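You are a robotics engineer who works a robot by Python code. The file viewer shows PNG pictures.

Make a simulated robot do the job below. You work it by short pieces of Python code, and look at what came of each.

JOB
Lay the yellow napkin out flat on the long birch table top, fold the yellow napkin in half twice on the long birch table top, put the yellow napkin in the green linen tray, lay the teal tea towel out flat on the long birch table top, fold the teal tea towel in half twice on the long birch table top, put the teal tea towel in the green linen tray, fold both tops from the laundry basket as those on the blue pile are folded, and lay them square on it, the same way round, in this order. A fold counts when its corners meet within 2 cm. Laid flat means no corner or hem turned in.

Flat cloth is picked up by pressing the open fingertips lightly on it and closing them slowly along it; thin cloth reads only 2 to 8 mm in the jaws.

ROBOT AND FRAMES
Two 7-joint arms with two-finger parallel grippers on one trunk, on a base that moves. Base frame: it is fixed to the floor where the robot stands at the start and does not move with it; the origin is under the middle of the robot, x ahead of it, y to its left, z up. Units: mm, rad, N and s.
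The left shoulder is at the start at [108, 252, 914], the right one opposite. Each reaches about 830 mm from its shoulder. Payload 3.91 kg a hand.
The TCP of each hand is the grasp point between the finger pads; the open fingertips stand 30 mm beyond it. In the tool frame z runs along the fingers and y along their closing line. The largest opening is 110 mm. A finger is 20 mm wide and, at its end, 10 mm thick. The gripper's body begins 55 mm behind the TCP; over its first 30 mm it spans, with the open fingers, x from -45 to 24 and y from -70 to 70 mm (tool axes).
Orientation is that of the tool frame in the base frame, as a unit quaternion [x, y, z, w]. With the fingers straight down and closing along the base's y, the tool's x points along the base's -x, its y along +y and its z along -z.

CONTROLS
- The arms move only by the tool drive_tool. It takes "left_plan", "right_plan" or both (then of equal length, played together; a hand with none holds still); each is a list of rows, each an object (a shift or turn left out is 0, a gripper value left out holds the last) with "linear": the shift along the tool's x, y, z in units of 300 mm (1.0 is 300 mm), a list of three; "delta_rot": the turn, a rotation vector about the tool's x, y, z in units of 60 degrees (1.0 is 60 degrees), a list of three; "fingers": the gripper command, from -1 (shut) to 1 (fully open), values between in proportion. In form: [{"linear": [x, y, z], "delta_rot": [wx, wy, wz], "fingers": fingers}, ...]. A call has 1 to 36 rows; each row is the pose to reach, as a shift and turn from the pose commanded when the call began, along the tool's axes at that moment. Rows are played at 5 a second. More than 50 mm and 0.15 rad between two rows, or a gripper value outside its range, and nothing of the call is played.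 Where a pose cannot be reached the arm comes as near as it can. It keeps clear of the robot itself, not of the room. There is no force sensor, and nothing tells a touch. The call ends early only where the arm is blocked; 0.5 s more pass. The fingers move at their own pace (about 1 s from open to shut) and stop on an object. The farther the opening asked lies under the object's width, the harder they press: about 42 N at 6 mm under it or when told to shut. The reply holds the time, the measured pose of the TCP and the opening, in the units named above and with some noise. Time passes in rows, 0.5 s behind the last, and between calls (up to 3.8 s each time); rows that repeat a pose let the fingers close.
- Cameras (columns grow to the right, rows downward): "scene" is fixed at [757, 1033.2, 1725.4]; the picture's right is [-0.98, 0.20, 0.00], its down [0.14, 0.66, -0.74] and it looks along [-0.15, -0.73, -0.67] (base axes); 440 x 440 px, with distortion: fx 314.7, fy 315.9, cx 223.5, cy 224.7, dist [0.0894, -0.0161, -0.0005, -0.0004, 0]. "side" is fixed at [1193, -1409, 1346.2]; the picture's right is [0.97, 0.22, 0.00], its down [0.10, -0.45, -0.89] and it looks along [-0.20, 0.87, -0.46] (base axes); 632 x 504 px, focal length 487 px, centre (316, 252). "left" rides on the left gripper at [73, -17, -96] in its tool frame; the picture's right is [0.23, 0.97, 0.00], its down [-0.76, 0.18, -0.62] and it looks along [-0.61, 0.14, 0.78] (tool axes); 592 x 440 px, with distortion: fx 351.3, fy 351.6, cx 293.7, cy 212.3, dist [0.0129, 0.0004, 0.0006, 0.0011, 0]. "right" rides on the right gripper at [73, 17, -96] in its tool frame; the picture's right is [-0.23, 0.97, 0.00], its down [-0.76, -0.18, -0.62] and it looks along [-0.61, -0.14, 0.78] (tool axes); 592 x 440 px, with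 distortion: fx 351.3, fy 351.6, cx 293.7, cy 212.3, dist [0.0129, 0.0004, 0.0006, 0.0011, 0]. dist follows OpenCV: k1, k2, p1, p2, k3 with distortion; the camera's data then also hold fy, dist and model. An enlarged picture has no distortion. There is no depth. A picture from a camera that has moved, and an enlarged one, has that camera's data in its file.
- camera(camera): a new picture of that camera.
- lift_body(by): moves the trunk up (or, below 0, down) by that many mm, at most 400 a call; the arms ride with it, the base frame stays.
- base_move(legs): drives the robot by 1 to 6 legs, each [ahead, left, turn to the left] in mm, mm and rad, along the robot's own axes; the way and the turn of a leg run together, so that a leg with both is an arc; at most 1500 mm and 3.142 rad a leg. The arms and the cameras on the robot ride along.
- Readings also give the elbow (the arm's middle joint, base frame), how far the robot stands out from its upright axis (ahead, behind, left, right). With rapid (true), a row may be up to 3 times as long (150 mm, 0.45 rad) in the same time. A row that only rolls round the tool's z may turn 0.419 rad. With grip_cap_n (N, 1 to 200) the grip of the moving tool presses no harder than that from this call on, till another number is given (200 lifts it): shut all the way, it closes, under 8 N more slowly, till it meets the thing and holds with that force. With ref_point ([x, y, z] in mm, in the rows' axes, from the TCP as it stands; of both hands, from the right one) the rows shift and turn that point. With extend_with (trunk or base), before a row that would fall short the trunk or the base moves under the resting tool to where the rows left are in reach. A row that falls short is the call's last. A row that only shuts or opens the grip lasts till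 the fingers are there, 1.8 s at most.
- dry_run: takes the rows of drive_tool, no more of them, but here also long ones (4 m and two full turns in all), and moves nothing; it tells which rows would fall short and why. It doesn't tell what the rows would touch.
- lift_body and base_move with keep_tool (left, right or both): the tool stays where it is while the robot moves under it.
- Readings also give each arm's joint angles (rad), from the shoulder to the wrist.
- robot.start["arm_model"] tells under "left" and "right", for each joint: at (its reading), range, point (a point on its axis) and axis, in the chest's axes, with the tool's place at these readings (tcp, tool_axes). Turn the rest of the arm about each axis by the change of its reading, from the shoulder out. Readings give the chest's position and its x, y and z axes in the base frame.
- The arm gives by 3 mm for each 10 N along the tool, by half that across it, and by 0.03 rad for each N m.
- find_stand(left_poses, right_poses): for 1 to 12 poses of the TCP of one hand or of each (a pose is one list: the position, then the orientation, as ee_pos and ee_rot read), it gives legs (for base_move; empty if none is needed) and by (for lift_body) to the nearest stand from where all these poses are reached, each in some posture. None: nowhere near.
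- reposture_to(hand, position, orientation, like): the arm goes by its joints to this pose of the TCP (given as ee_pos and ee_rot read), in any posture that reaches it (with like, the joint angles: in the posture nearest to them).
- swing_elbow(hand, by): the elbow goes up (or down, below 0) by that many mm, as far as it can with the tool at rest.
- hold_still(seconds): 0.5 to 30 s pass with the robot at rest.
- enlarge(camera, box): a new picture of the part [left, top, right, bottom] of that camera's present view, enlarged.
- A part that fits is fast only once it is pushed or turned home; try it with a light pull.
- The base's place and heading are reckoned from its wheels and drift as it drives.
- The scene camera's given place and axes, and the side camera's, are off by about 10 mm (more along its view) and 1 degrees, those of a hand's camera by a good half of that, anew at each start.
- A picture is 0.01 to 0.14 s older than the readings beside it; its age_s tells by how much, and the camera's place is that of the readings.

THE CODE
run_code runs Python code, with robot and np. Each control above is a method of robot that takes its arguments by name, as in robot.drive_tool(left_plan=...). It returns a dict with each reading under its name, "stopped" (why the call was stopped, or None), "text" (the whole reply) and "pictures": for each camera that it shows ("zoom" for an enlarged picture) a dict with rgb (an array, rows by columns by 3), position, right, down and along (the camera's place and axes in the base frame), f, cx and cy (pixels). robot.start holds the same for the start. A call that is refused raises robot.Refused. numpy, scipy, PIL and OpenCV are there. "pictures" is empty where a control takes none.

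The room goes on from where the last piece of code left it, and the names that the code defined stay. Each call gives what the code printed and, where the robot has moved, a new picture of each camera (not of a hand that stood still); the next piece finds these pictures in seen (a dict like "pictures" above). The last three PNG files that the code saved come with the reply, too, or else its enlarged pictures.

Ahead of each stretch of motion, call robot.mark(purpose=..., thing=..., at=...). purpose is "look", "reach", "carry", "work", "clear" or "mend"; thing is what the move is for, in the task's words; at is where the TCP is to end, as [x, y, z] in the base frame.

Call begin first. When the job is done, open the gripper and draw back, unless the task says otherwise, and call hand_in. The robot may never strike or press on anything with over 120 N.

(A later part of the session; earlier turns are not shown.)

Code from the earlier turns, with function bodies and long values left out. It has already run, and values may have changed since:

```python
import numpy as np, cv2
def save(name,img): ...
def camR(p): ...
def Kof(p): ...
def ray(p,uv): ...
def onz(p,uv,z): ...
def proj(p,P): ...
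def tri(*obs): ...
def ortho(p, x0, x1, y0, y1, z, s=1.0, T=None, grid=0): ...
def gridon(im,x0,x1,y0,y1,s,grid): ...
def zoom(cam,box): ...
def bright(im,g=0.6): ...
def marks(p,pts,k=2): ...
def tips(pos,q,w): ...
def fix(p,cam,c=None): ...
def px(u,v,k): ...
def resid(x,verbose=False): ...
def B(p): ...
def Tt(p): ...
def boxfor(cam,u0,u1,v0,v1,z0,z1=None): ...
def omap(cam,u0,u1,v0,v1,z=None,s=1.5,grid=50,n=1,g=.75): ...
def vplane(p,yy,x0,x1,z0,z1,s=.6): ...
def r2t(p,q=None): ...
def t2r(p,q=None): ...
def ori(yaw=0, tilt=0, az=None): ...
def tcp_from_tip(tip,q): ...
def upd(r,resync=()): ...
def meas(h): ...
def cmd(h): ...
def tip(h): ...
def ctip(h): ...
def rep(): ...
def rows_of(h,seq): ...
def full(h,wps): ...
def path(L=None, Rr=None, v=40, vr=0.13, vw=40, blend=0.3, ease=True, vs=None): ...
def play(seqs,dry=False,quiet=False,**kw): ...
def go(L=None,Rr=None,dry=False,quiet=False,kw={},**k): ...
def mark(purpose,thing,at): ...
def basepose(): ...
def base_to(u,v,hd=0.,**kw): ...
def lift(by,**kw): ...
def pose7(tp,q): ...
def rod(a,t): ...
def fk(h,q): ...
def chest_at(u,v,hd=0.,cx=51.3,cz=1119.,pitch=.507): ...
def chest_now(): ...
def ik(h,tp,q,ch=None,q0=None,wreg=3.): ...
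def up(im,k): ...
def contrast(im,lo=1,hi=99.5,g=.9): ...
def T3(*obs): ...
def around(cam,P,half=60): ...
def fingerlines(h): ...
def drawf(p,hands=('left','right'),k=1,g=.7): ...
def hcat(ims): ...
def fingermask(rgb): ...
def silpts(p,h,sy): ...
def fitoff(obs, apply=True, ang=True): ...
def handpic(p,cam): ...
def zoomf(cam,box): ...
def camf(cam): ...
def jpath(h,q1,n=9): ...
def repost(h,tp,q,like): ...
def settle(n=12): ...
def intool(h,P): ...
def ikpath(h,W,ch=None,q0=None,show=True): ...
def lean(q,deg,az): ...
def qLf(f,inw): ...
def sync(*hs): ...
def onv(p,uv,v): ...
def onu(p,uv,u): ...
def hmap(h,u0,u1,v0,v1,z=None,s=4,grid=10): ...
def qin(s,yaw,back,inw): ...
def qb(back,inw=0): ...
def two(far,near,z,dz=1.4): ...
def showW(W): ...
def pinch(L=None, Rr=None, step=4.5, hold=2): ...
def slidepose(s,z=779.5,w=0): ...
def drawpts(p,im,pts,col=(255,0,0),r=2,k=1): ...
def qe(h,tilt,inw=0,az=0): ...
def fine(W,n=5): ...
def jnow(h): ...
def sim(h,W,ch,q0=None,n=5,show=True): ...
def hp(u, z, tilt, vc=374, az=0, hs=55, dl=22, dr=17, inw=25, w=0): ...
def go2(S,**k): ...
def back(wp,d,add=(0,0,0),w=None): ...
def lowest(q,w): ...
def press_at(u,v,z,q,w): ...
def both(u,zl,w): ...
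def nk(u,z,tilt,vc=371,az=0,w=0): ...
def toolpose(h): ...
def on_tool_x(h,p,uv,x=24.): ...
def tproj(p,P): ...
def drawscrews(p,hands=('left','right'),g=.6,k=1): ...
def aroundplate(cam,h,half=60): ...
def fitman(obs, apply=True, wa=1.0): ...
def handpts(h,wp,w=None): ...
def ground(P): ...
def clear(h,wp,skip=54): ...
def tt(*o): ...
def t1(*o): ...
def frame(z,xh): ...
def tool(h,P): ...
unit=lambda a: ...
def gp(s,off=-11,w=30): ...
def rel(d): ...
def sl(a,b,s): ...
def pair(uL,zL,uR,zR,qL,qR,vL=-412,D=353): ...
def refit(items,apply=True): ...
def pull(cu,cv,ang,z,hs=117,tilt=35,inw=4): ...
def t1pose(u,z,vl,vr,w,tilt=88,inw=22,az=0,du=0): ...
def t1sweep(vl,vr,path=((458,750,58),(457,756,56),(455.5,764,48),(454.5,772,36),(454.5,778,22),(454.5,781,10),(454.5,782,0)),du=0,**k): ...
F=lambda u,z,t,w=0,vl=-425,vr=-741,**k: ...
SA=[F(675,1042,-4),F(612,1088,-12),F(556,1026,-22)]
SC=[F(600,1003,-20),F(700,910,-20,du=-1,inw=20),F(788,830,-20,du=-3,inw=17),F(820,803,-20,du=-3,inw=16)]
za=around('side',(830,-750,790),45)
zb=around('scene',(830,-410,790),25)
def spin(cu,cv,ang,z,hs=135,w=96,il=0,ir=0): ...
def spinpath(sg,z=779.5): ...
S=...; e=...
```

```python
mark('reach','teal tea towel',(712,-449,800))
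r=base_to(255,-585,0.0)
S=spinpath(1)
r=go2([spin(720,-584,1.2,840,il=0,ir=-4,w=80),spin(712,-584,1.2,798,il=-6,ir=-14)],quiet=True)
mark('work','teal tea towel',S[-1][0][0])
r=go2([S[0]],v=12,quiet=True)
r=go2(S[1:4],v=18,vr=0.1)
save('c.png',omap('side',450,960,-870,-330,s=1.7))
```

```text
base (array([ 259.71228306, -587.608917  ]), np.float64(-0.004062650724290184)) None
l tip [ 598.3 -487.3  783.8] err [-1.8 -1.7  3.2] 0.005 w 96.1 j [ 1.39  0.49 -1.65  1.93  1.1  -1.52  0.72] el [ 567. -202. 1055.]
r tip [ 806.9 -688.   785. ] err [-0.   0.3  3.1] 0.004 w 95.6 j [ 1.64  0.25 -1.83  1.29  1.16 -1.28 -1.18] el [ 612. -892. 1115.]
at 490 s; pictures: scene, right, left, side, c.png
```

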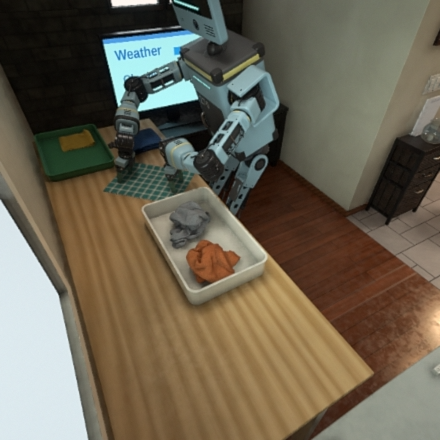

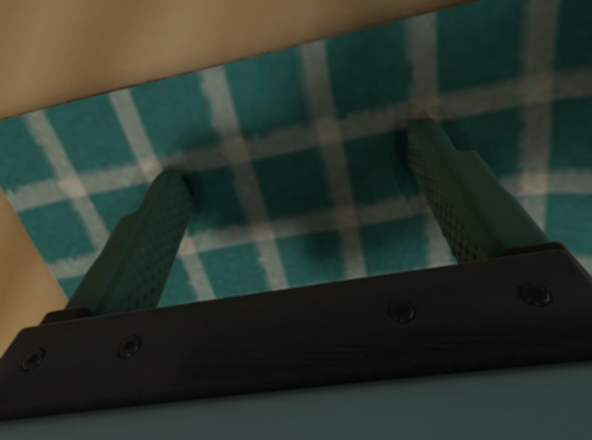

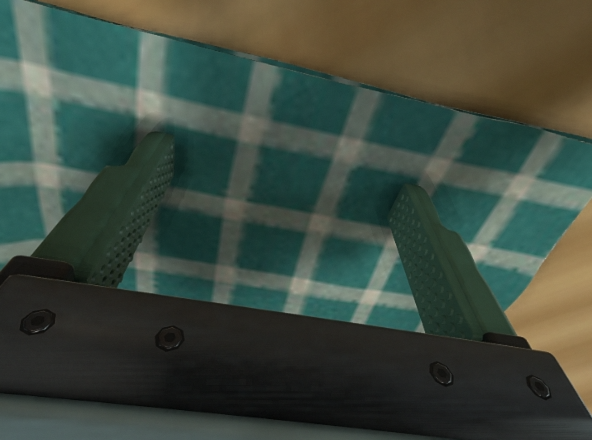

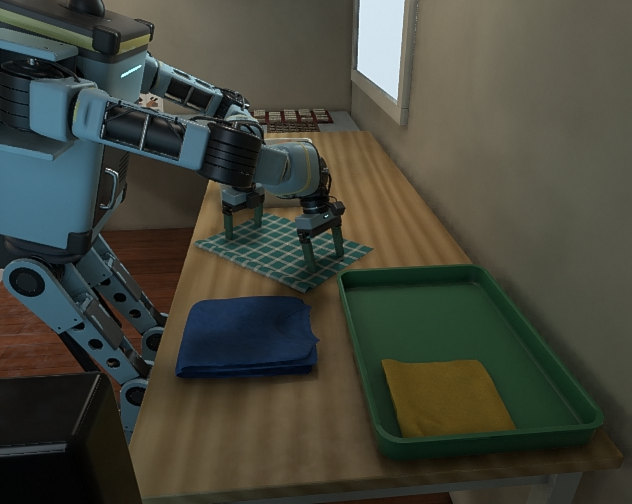

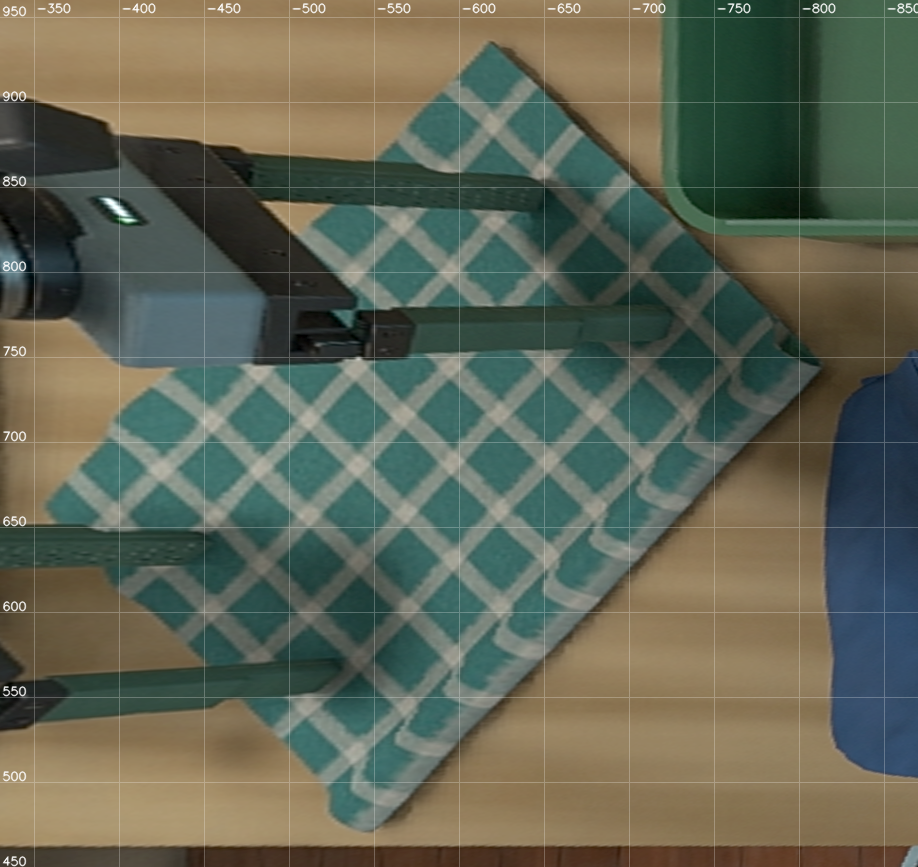

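```python
r=go2(S[4:],v=18,vr=0.1,quiet=True)
mark('reach','teal tea towel',(405,-485,783))
S2=[spin(624,-590,90,805,il=-6,ir=-14),spin(640,-590,55,840,il=0,ir=-5,w=80,hs=130),t1pose(680,850,-480,-700,60,tilt=25,inw=12)]
r=go2(S2,dry=True)
if 'every row' in r['text']:
    r=go2(S2,quiet=True)
    r=base_to(90,-590,0.0); rep()
    save('c.png',omap('side',410,860,-800,-400,s=2))
```

```text
dry 15 rows: every row is in reach
base (array([  84.18064431, -589.33338714]), np.float64(-0.0030626507242901835)) None
l tip [ 508.8 -485.   851.5] err [0. 0. 0.] 0.000 w 60.1 j [ 1.62  0.71 -1.83  2.19  0.67 -1.16  0.09] el [ 387. -144. 1128.]
r tip [ 508.8 -704.6  850. ] err [0. 0. 0.] 0.000 w 59.9 j [ 1.45  0.76 -1.64  2.2   0.65 -1.22 -0.04] el [  358. -1052.  1090.]
at 499 s; pictures: scene, right, left, side, c.png
```

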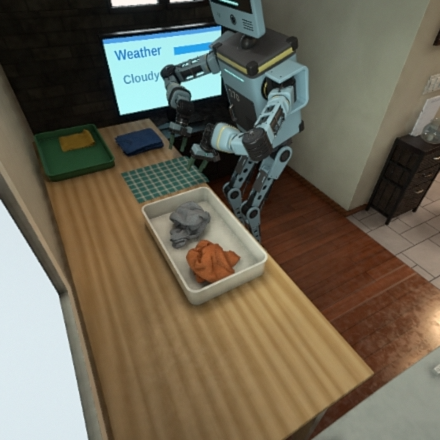

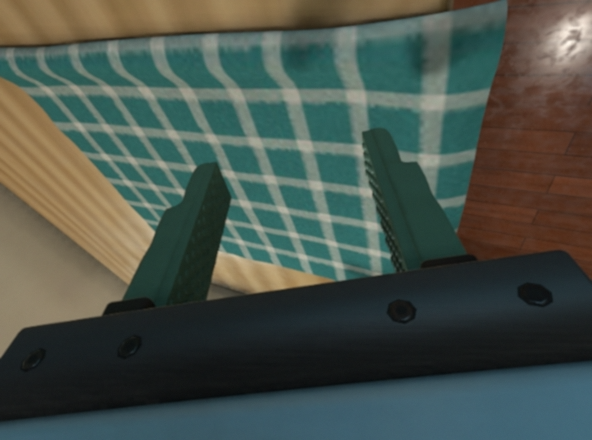

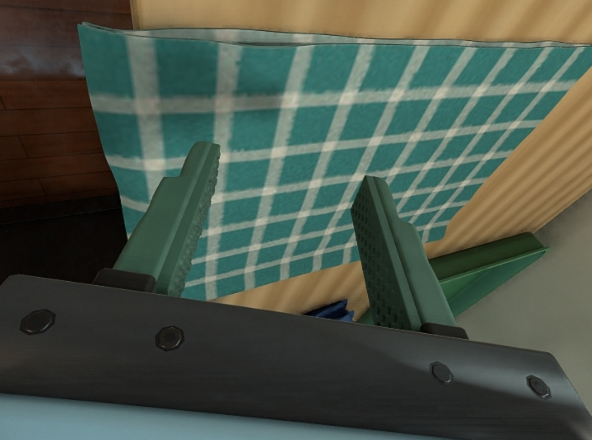

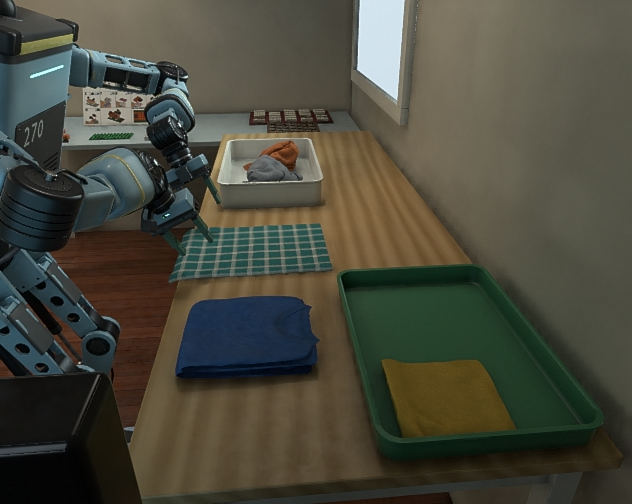

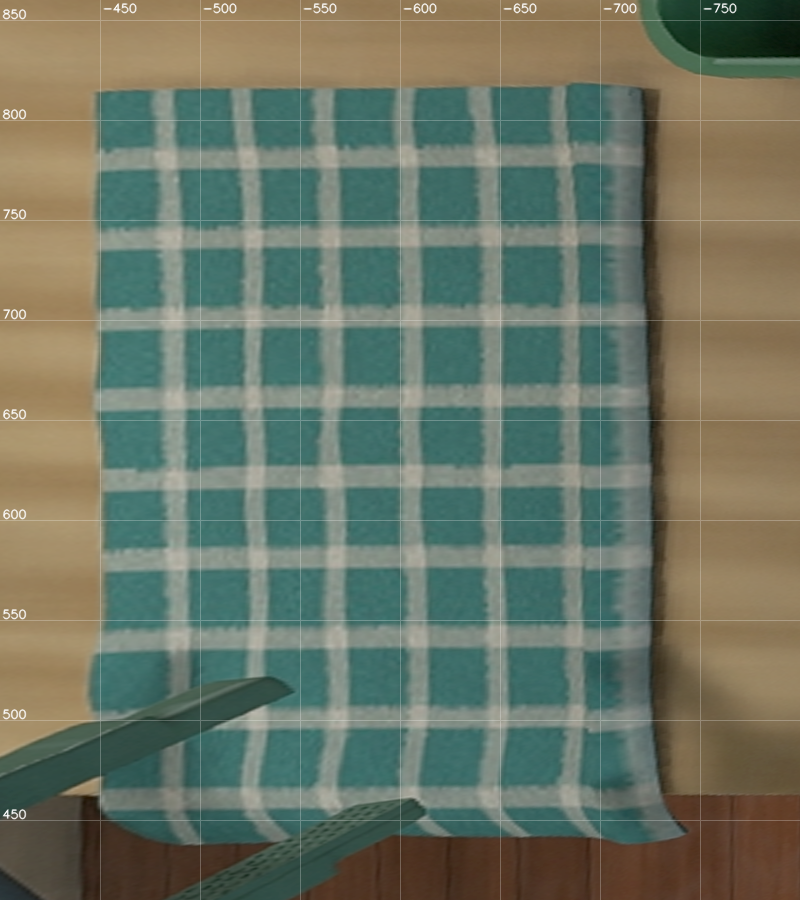

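```python
mark('reach','teal tea towel',(410,-478,780))
S=[t1pose(465,835,-480,-702,58,tilt=45,inw=15),t1pose(415,805,-478,-701,58,tilt=70,inw=20),t1pose(412,780,-477,-701,58)]
r=go2(S,dry=True)
if 'every row' in r['text']:
    r=go2(S)
    za=aroundplate('side','right',70); zb=aroundplate('scene','left',30)
    save('c.png',hcat([bright(za['rgb'],.7),bright(zb['rgb'],.7)]))
```

```text
dry 10 rows: every row is in reach
l tip [ 410.2 -476.5  780.1] err [-1.8  0.5  0. ] 0.002 w 58.1 j [ 0.96  0.65 -2.15  1.86 -1.3  -1.51  0.55] el [ 281. -153.  971.]
r tip [ 410.6 -700.4  779.2] err [-1.4  0.6 -0.7] 0.005 w 58.4 j [ 0.84  0.7  -2.    1.86 -1.37 -1.4   0.52] el [  250. -1031.   963.]
at 502 s; pictures: scene, right, left, side, c.png
```

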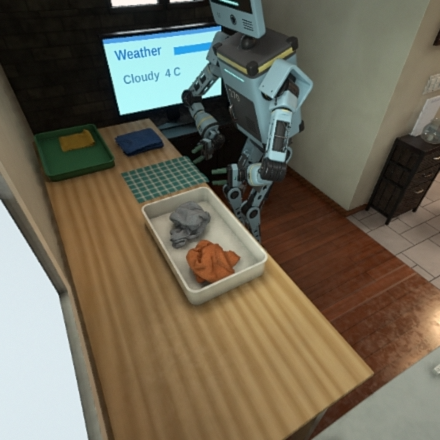

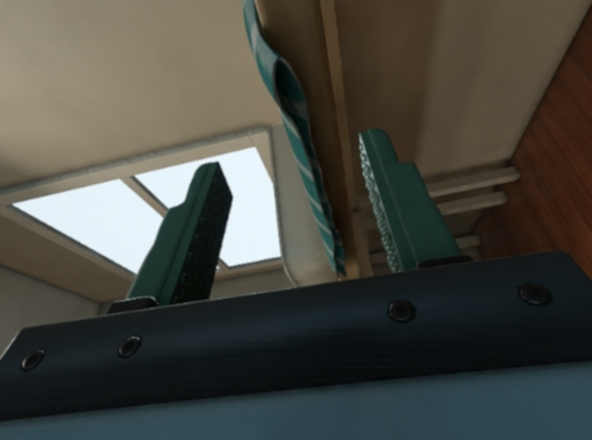

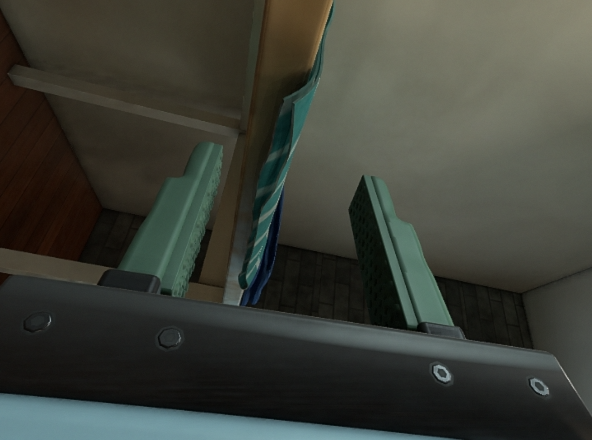

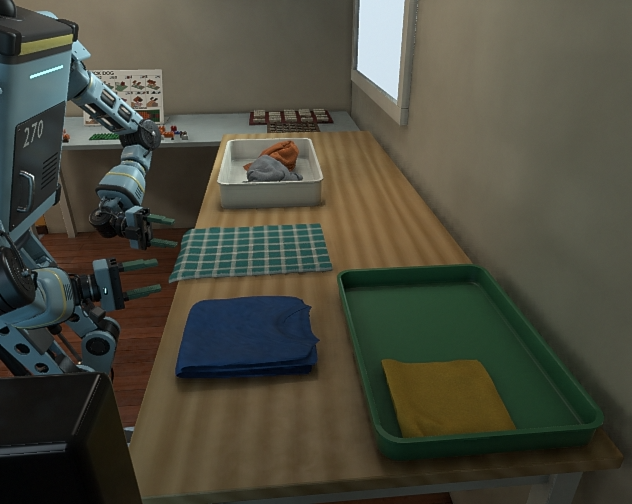

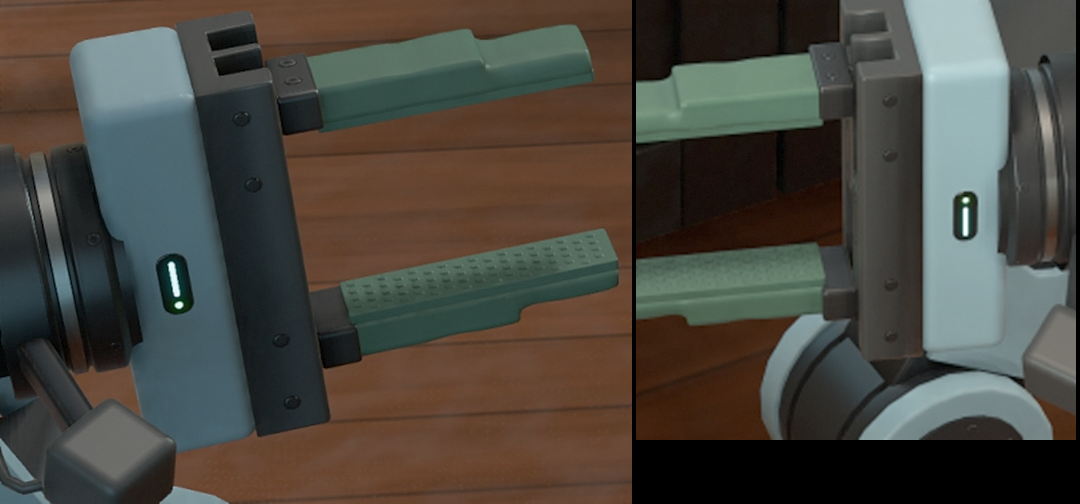

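```python
refit([(za,'right',[(241,119),(253,185),(281,340),(292,402)]),(zb,'left',[(890-636,102),(890-636,156),(891-636,285),(891-636,336)])])
sync('left','right')
mark('reach','teal tea towel',(454,-481,783))
S=[t1pose(432,779,-479,-699,58)]+t1sweep(-481,-698,path=((457,750,58),(456.5,756,56),(455.5,764,48),(454.5,772,36),(454.5,778,22),(454.5,781,10),(454.5,783,0)))
r=go2(S,v=16,vw=10)
za=around('side',(450,-700,782),30); zb=around('scene',(450,-481,782),18)
save('c.png',hcat([bright(za['rgb'],.7),bright(zb['rgb'],.7)]))
```

```text
right [0 1 2 3] [-6.  5.]
left [3 2 1 0] [1. 7.]
du,dv,da*400,dz [-0.8  2.1 -2.4 -1.1] res [ 0.1 -0.8  0.1 -0.6  0.   0.3  0.   0.5 -0.2 -1.1 -0.  -0.6  0.1  0.3
  0.2  0.7 -0.7 -1.1]
{'d': array([ -0.14631659, -12.45326538,   0.        ]), 'a': np.float64(0.003327524044315542)} (array([  83.14350692, -587.22969644]), np.float64(-0.00917247595568449))
l tip [ 456.1 -480.9  784.8] err [1.7 0.2 1.5] 0.011 w 2.8 j [ 1.01  0.64 -2.09  1.83 -1.25 -1.42  0.58] el [ 297. -157.  978.]
r tip [ 454.3 -695.9  785.3] err [-0.2  2.1  2.2] 0.004 w 2.7 j [ 0.92  0.69 -1.96  1.83 -1.31 -1.32  0.56] el [  267. -1028.   973.]
at 504 s; pictures: scene, right, left, side, c.png
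```

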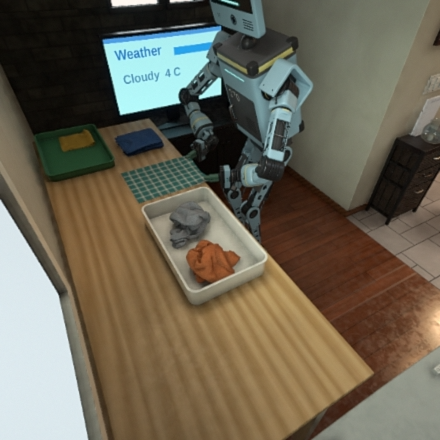

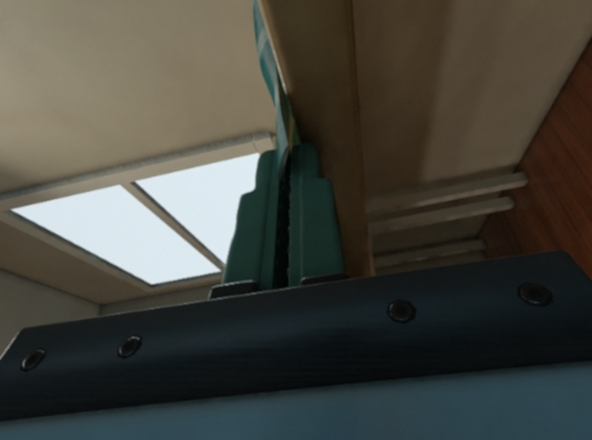

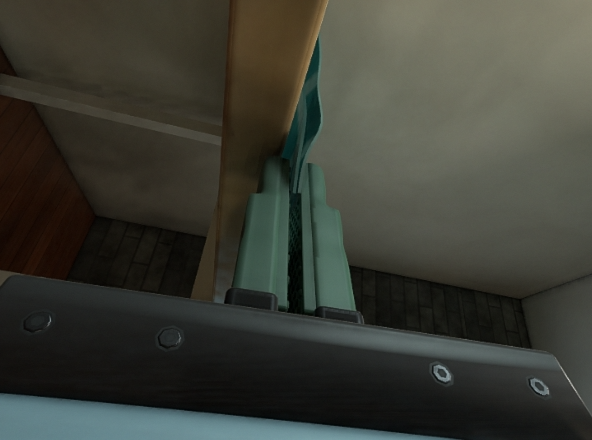

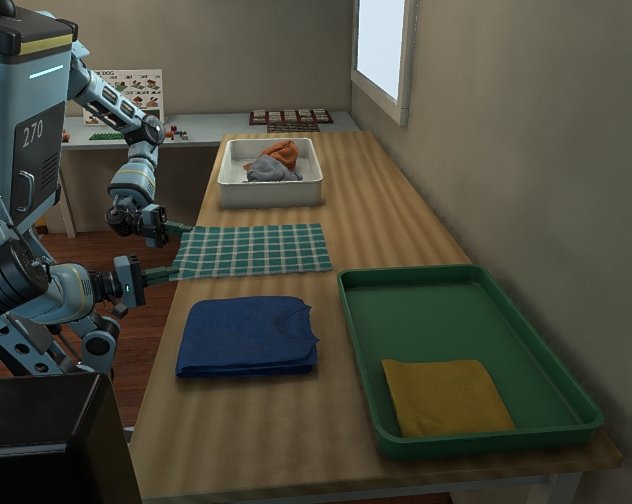

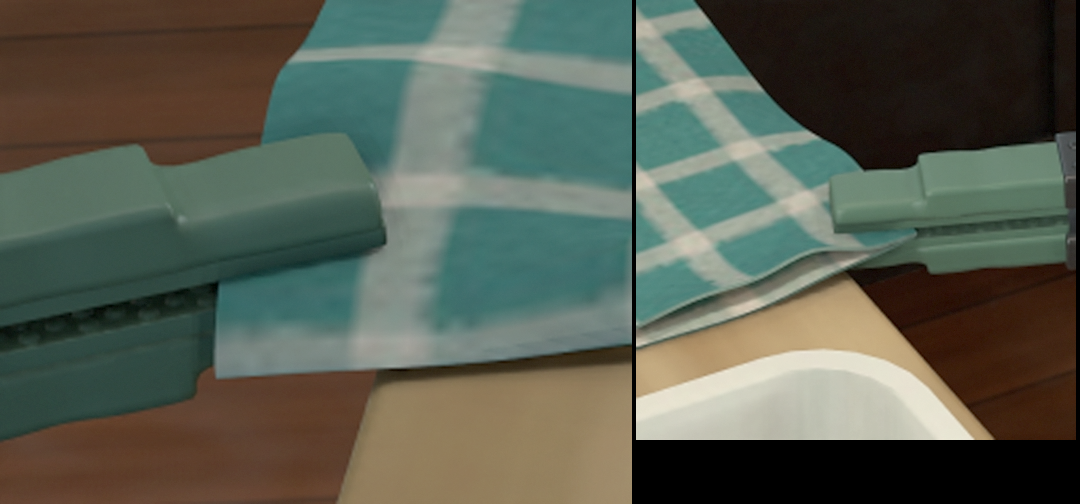

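```python
mark('work','teal tea towel',(482,-481,950))
F=lambda u,z,t,w=0,vl=-481,vr=-698,**k: t1pose(u,z,vl,vr,w,tilt=t,**k)
S=[F(451,802,85),F(480,848,62),F(497,903,38),F(484,950,16)]
r=go2(S,dry=True,v=30)
if 'every row' in r['text']:
    r=go2(S,v=30)
    save('c.png',omap('side',520,850,-800,-400,s=2.2))
    save('d.png',omap('scene',520,850,-800,-400,s=2.2))
```

```text
dry 11 rows: every row is in reach
l tip [ 484.2 -479.9  950.5] err [0.3 1.2 0.5] 0.005 w 2.8 j [ 1.92  0.87 -1.81  2.31  1.17 -0.99 -0.07] el [ 369.  -98. 1204.]
r tip [ 484.4 -697.4  951.4] err [0.3 0.6 1.4] 0.003 w 2.7 j [ 1.79  0.88 -1.67  2.3   1.18 -1.06 -0.13] el [  354. -1078.  1179.]
at 507 s; pictures: scene, right, left, side, c.png, d.png
```

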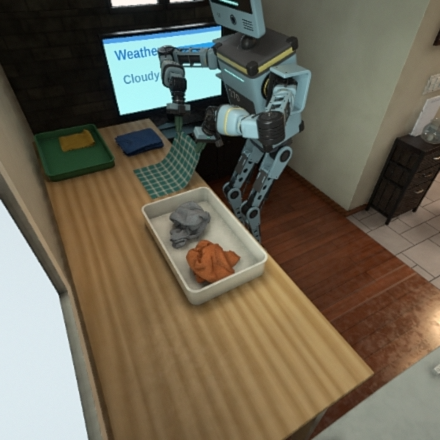

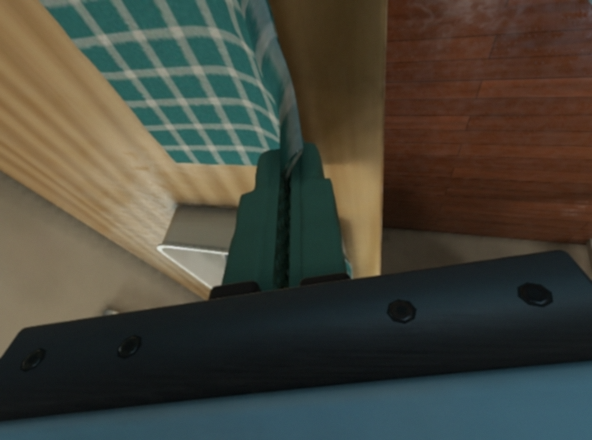

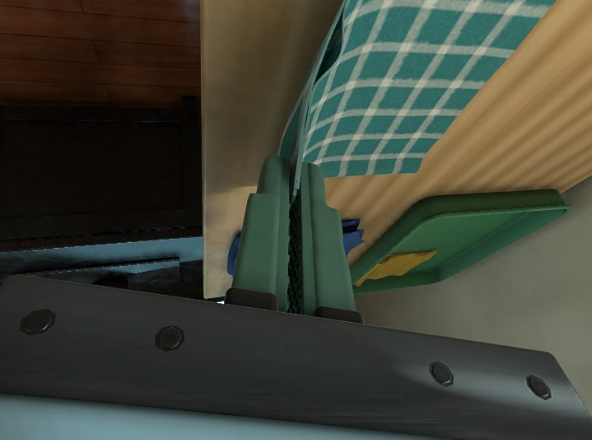

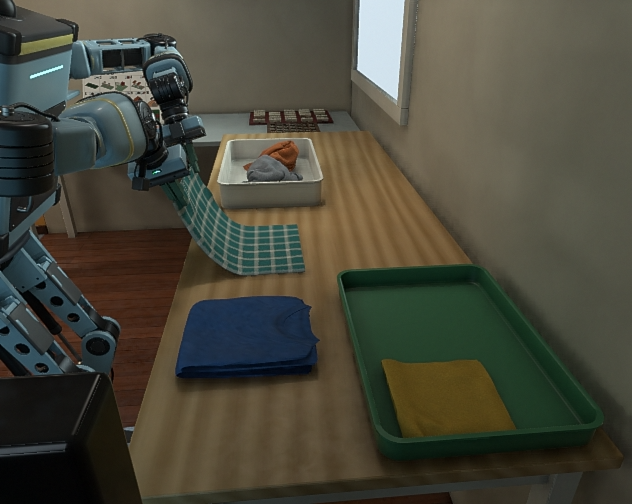

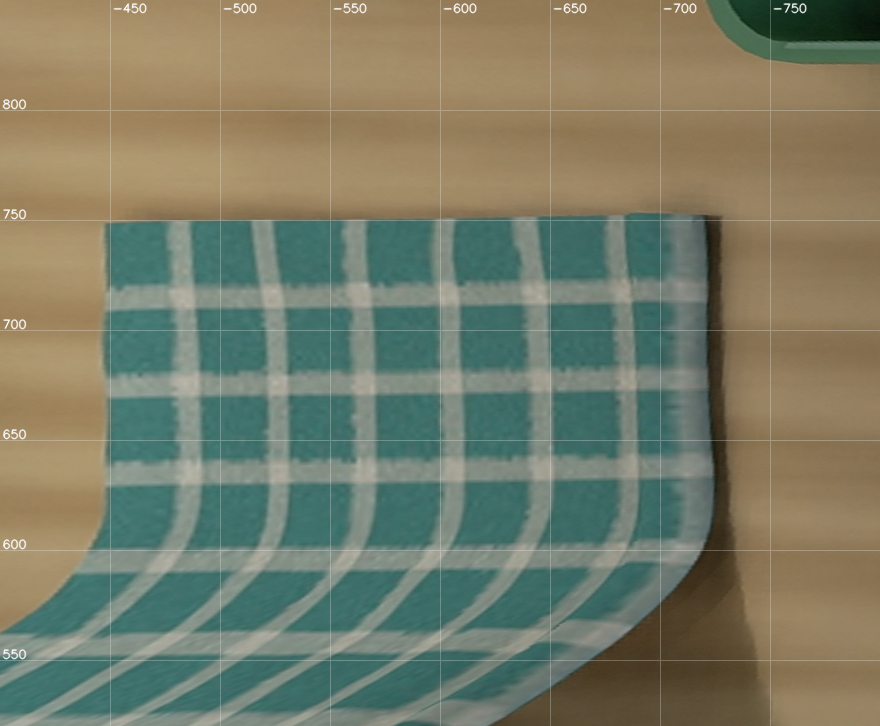

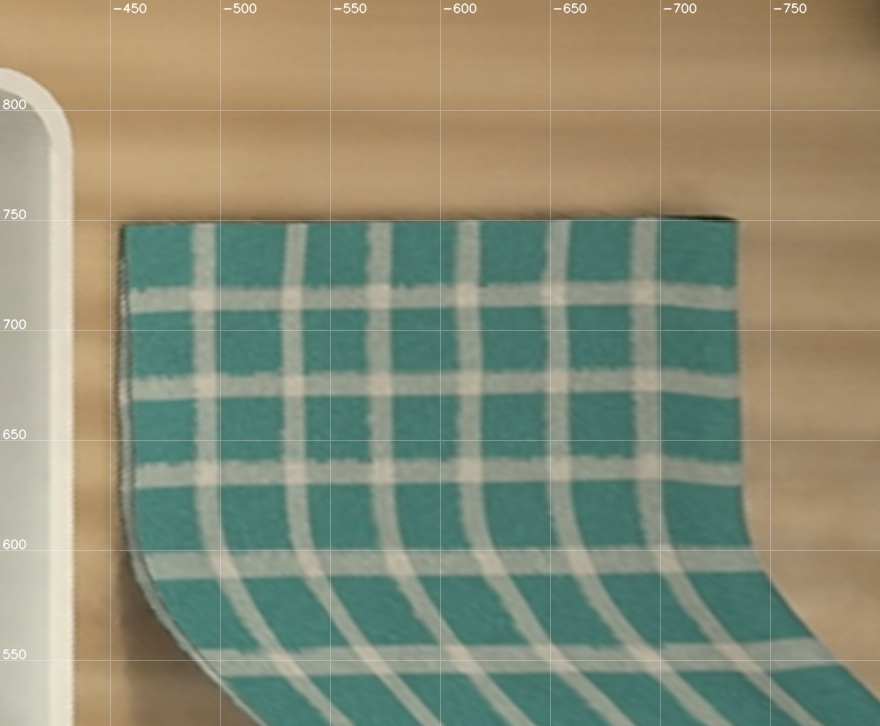

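```python
mark('work','teal tea towel',(724,-482,805))
r=go2([F(482,946,4)],quiet=True) if False else None
r=base_to(181,-588,-0.005); rep()
SC=[F(612,918,-5),F(655,876,-14,du=-1),F(702,828,-20,du=-1.5,vl=-482,vr=-698),F(724.5,805,-22,du=-1.5,vl=-482,vr=-698)]
r=go2(SC,dry=True,v=26)
if 'every row' in r['text']:
    r=go2(SC,v=26)
    save('c.png',omap('side',520,850,-800,-400,s=2.2))
    za=around('side',(735,-710,790),45); zb=around('scene',(735,-470,790),25)
    save('d.png',hcat([bright(za['rgb'],.7),bright(zb['rgb'],.7)]))
```

```text
base (array([ 182.40902026, -590.67902404]), np.float64(-0.005172475955684486)) None
l tip [ 579.7 -480.5  951.3] err [0. 0. 0.] 0.000 w 2.8 j [ 1.92  0.87 -1.81  2.31  1.16 -0.99 -0.07] el [ 463. -101. 1208.]
r tip [ 581.2 -696.4  952.9] err [0. 0. 0.] 0.000 w 2.7 j [ 1.79  0.88 -1.67  2.3   1.17 -1.06 -0.13] el [  453. -1079.  1180.]
dry 11 rows: every row is in reach
l tip [ 722.9 -481.6  802.9] err [-0.2  0.3 -2.1] 0.004 w 2.8 j [ 1.58  0.26 -1.69  0.76  2.04 -1.37 -1.11] el [ 535. -277. 1102.]
r tip [ 727.3 -699.3  803.9] err [ 1.1 -1.4 -1.1] 0.007 w 2.5 j [ 1.55  0.23 -1.6   0.68  1.96 -1.42 -1.15] el [ 533. -888. 1099.]
at 512 s; pictures: scene, right, left, side, c.png, d.png
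```

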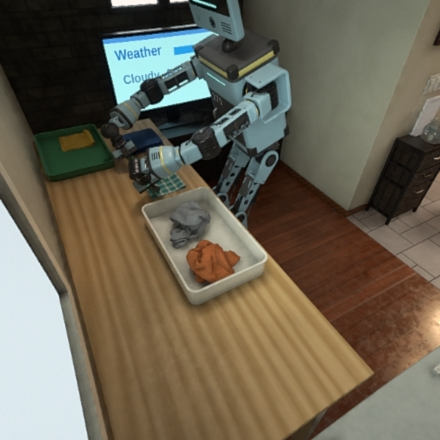

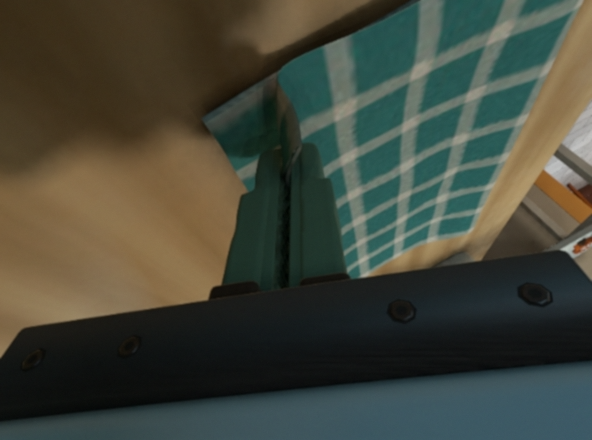

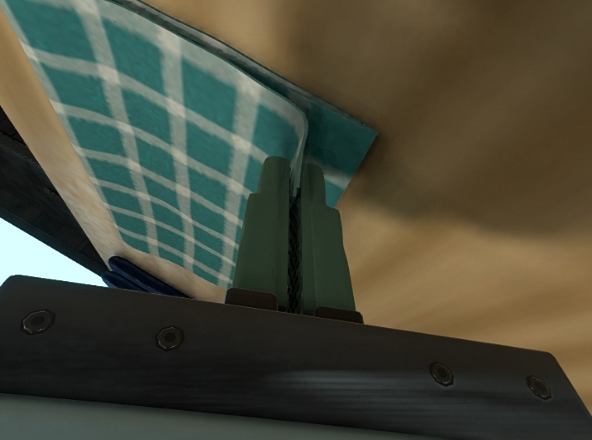

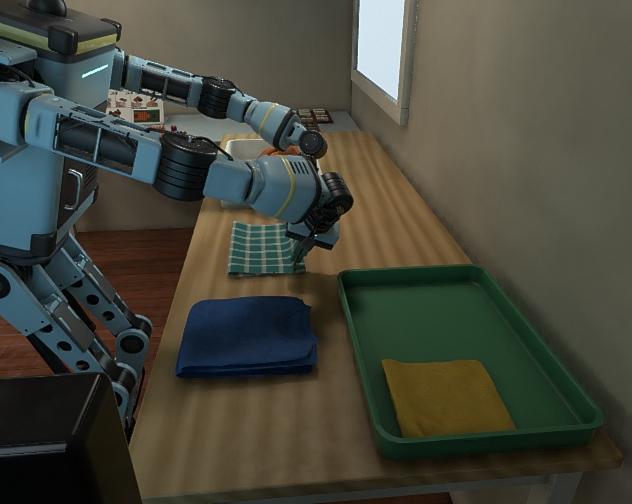

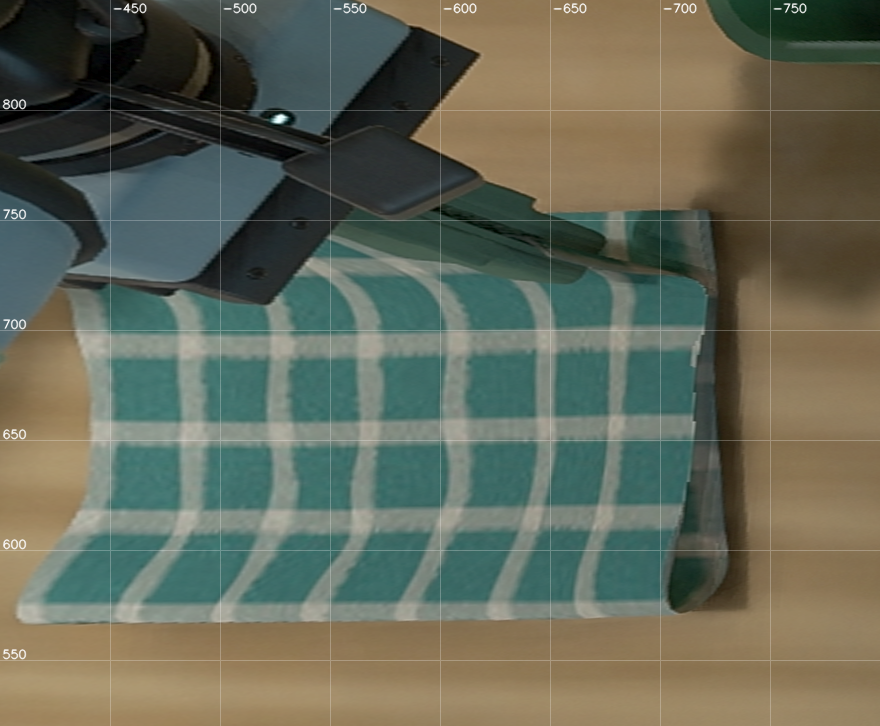

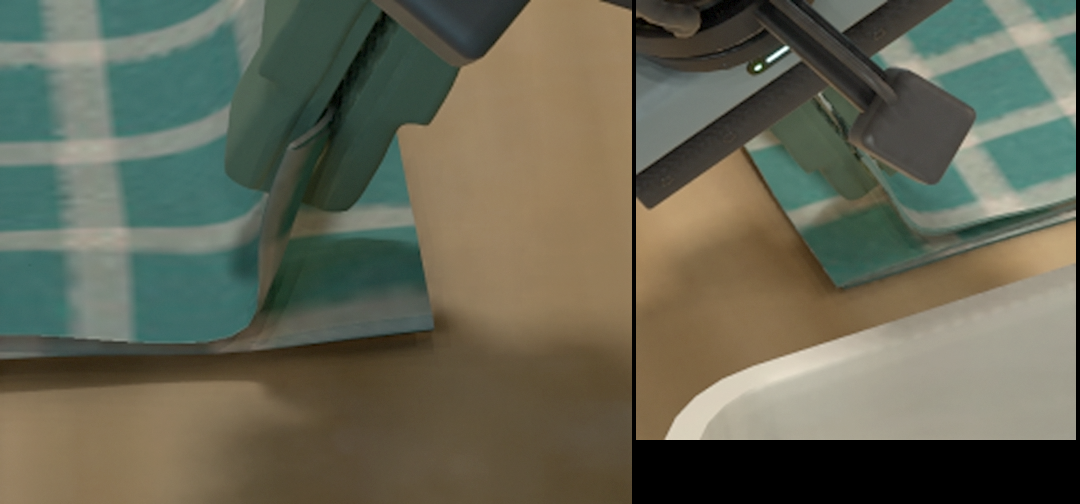

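```python
mark('clear','teal tea towel',(690,-490,870))
e=SC[-1]
S=[tuple(back(x,0,w=16) for x in e),tuple(back(x,14,(3,0,0),w=20) for x in e),tuple(back(x,30,(3,0,3),w=20) for x in e),F(700,870,-5,w=60,vl=-488,vr=-692,inw=14)]
r=go2(S,v=18,vw=12)
save('c.png',omap('side',520,850,-800,-400,s=2.2))
za=around('side',(660,-720,790),70); zb=around('scene',(735,-470,790),25)
save('d.png',hcat([bright(za['rgb'],.7),bright(zb['rgb'],.7)]))
```

```text
l tip [ 701.4 -487.9  868.3] err [ 1.3  0.2 -1.7] 0.006 w 59.9 j [ 1.83  0.48 -1.85  1.45  1.78 -1.1  -0.67] el [ 530. -207. 1179.]
r tip [ 699.5 -690.9  869.6] err [-0.4  1.2 -0.4] 0.003 w 60.2 j [ 1.75  0.49 -1.72  1.43  1.69 -1.2  -0.67] el [ 524. -972. 1157.]
at 514 s; pictures: scene, right, left, side, c.png, d.png
```

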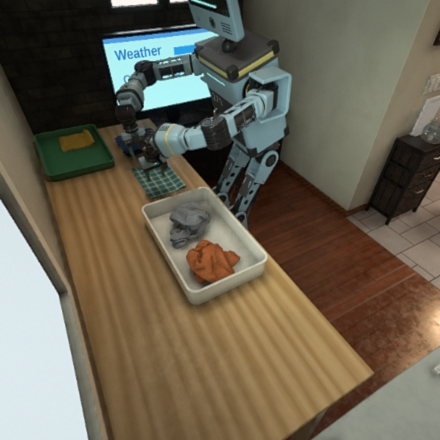

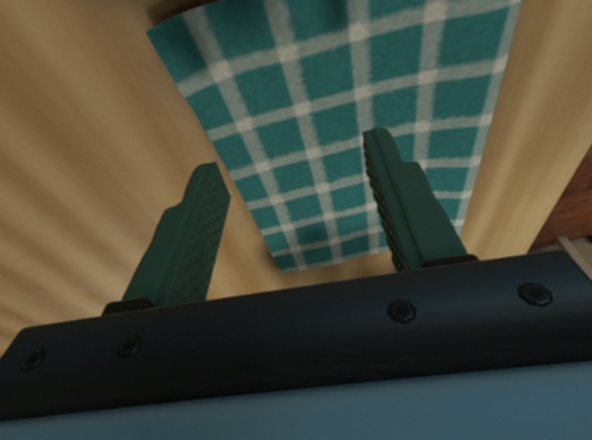

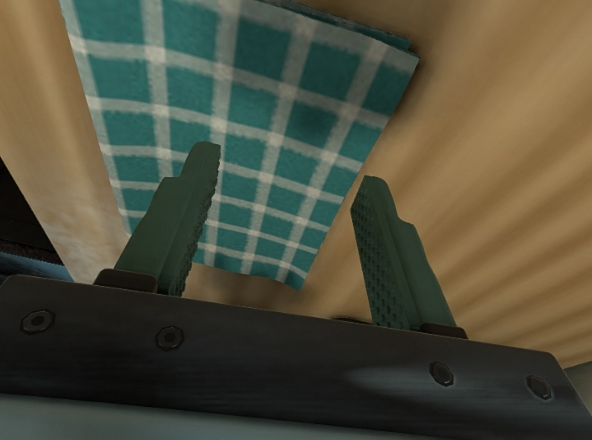

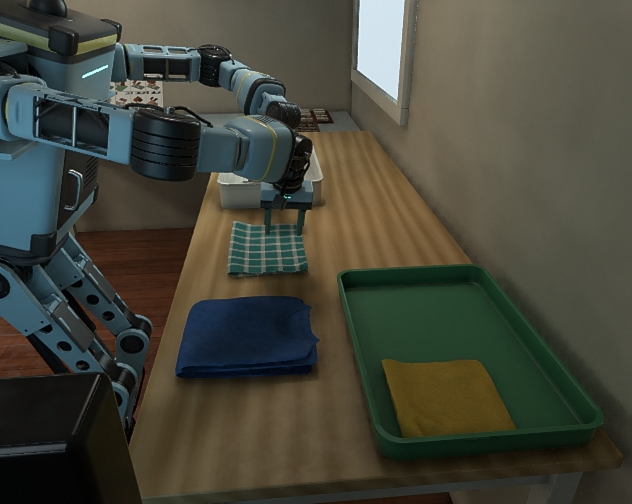

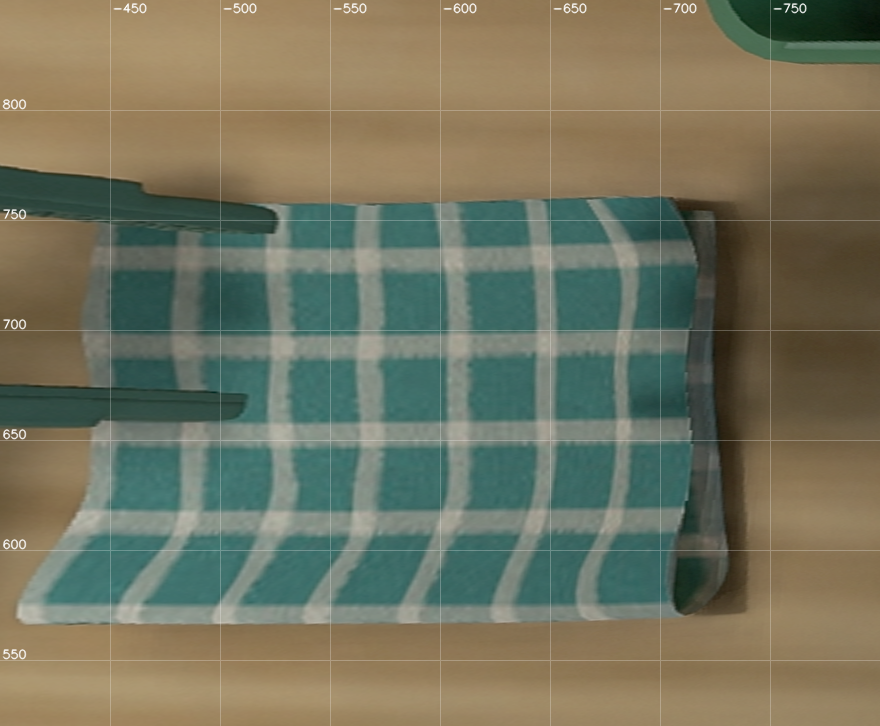

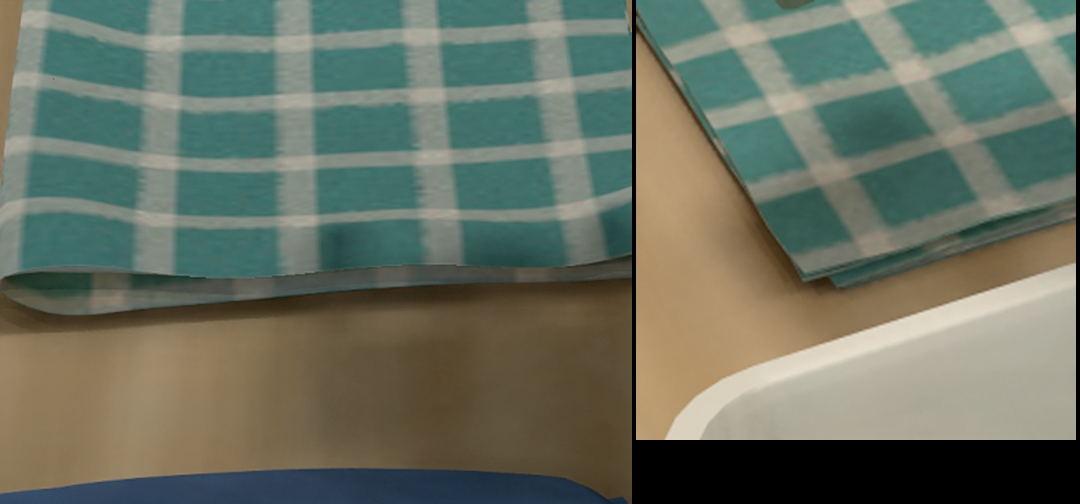

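```python
kw=dict(hs=88,w=76,il=5,ir=5)
z=781.5
S=[spin(668-22*s,-592,0.5-90.5*s,z,**kw) for s in np.linspace(0,1,7)]+[spin(574,-587,-90,z,**kw)]
S0=[spin(670,-592,0.5,835,**kw),spin(668,-592,0.5,803,**kw)]
r=go2(S0+S,dry=True,v=20,vr=0.11)
if 'every row' in r['text']:
    mark('reach','teal tea towel',S[0][0][0]); r=go2(S0,quiet=True)
    mark('work','teal tea towel',S[-1][0][0]); r=go2([S[0]],v=12,quiet=True)
    r=go2(S[1:],v=18,vr=0.11)
    save('c.png',omap('side',410,760,-760,-420,s=2.2))
```

```text
dry 25 rows: every row is in reach
l tip [ 656.1 -586.9  783.5] err [4.  0.1 1.1] 0.004 w 75.7 j [ 1.71  0.09 -1.96  1.25  1.6  -1.16 -1.95] el [ 552. -337. 1135.]
r tip [ 498.7 -587.9  783. ] err [ 2.6 -0.8  0.6] 0.006 w 76.5 j [ 1.47  0.22 -1.81  1.93  0.96 -1.45  1.8 ] el [ 520. -887. 1062.]
at 521 s; pictures: scene, right, left, side, c.png
```

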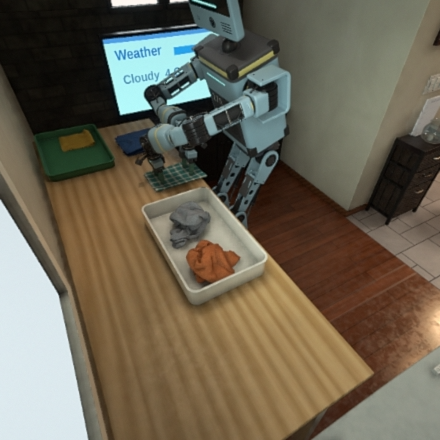

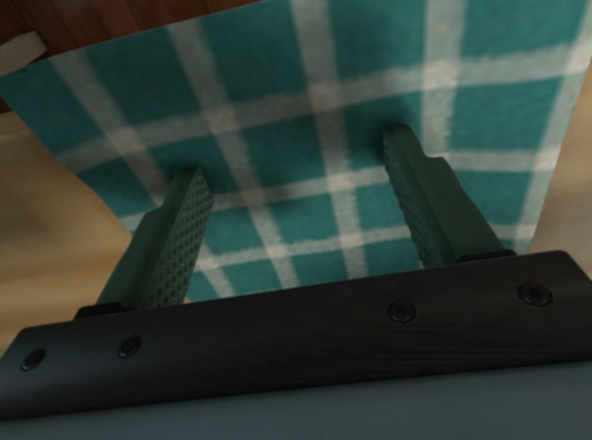

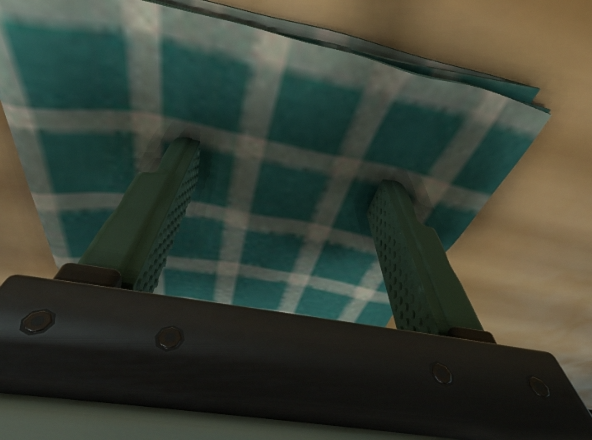

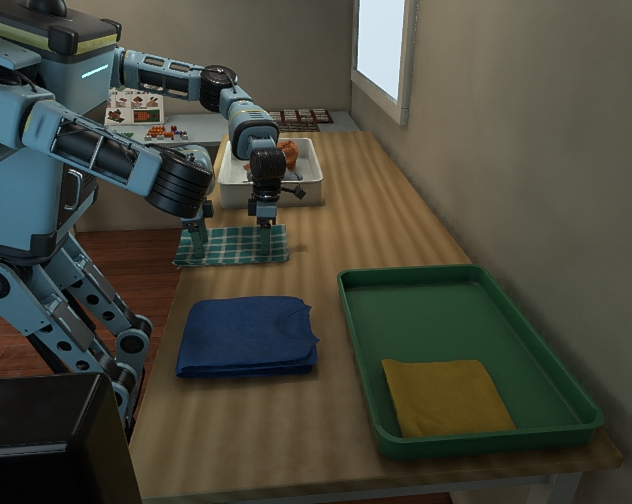

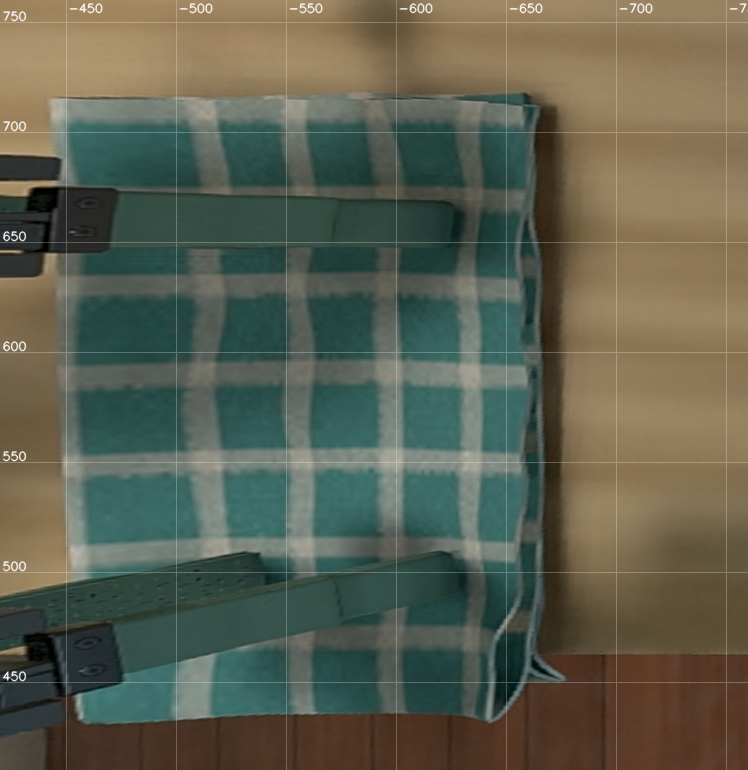

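```python
za=around('side',(470,-670,785),30); 
save('c.png',up(bright(za['rgb'],.7),2))
print(np.round(onv(za,(316,252),-670)))
```

```text
[ 470. -670.  785.]
at 521 s; pictures: c.png
```

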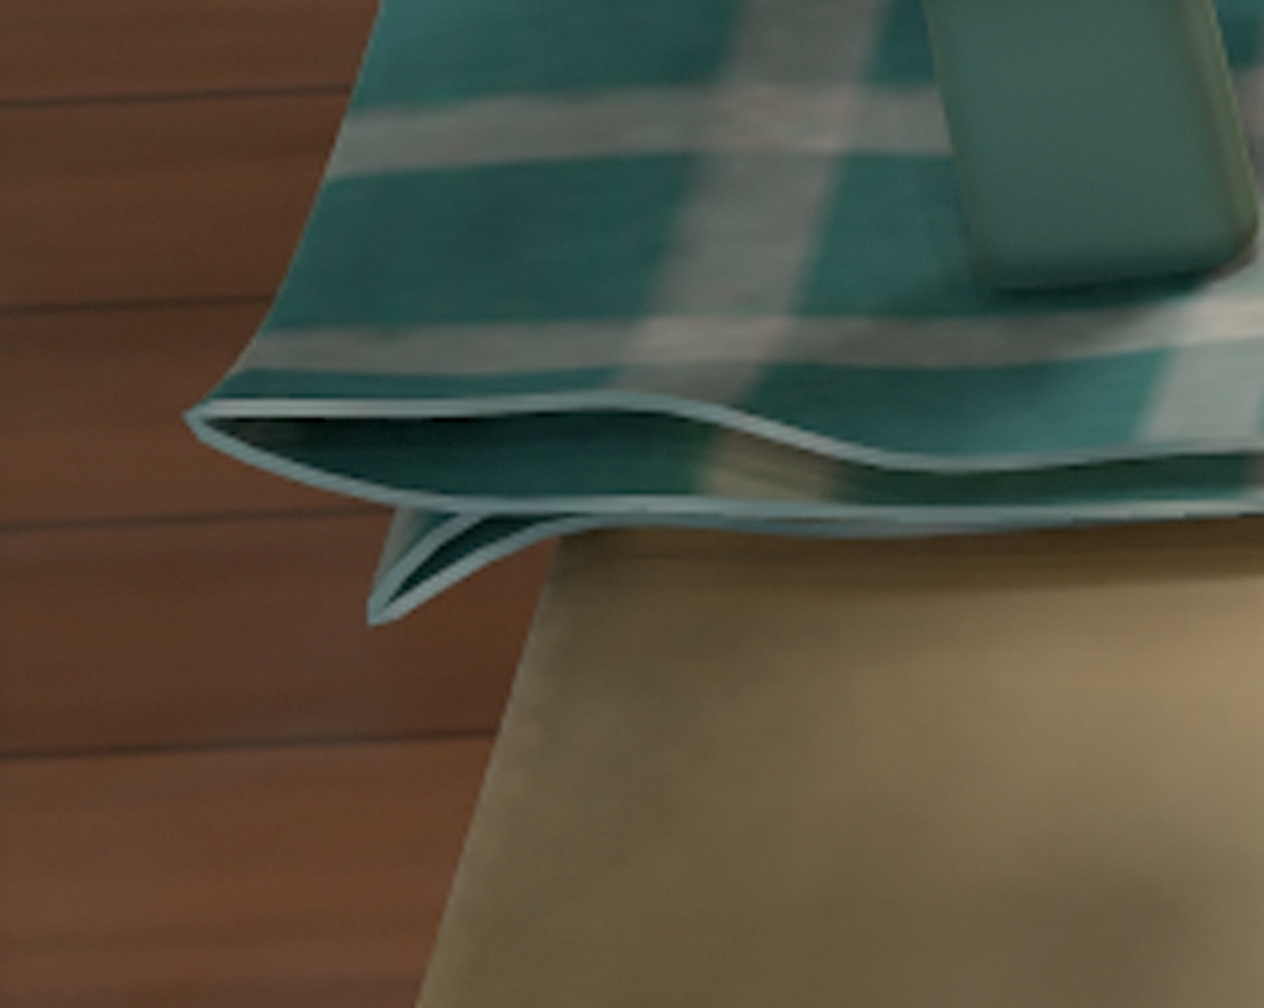

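```python
zb=around('side',(700,-670,785),22); 
pl=zoomf('left',[430,40,592,160])
save('c.png',up(bright(zb['rgb'],.7),2)); save('d.png',up(bright(pl['rgb'],.7),2))
for nm,p in (('top',(187,413)),('low',(370,622))): print(nm,np.round(onv(za,(p[0]/2,p[1]/2),-672),1))
```

```text
top [ 439.2 -672.   795.5]
low [ 450.1 -672.   777.1]
at 521 s; pictures: c.png, d.png
```

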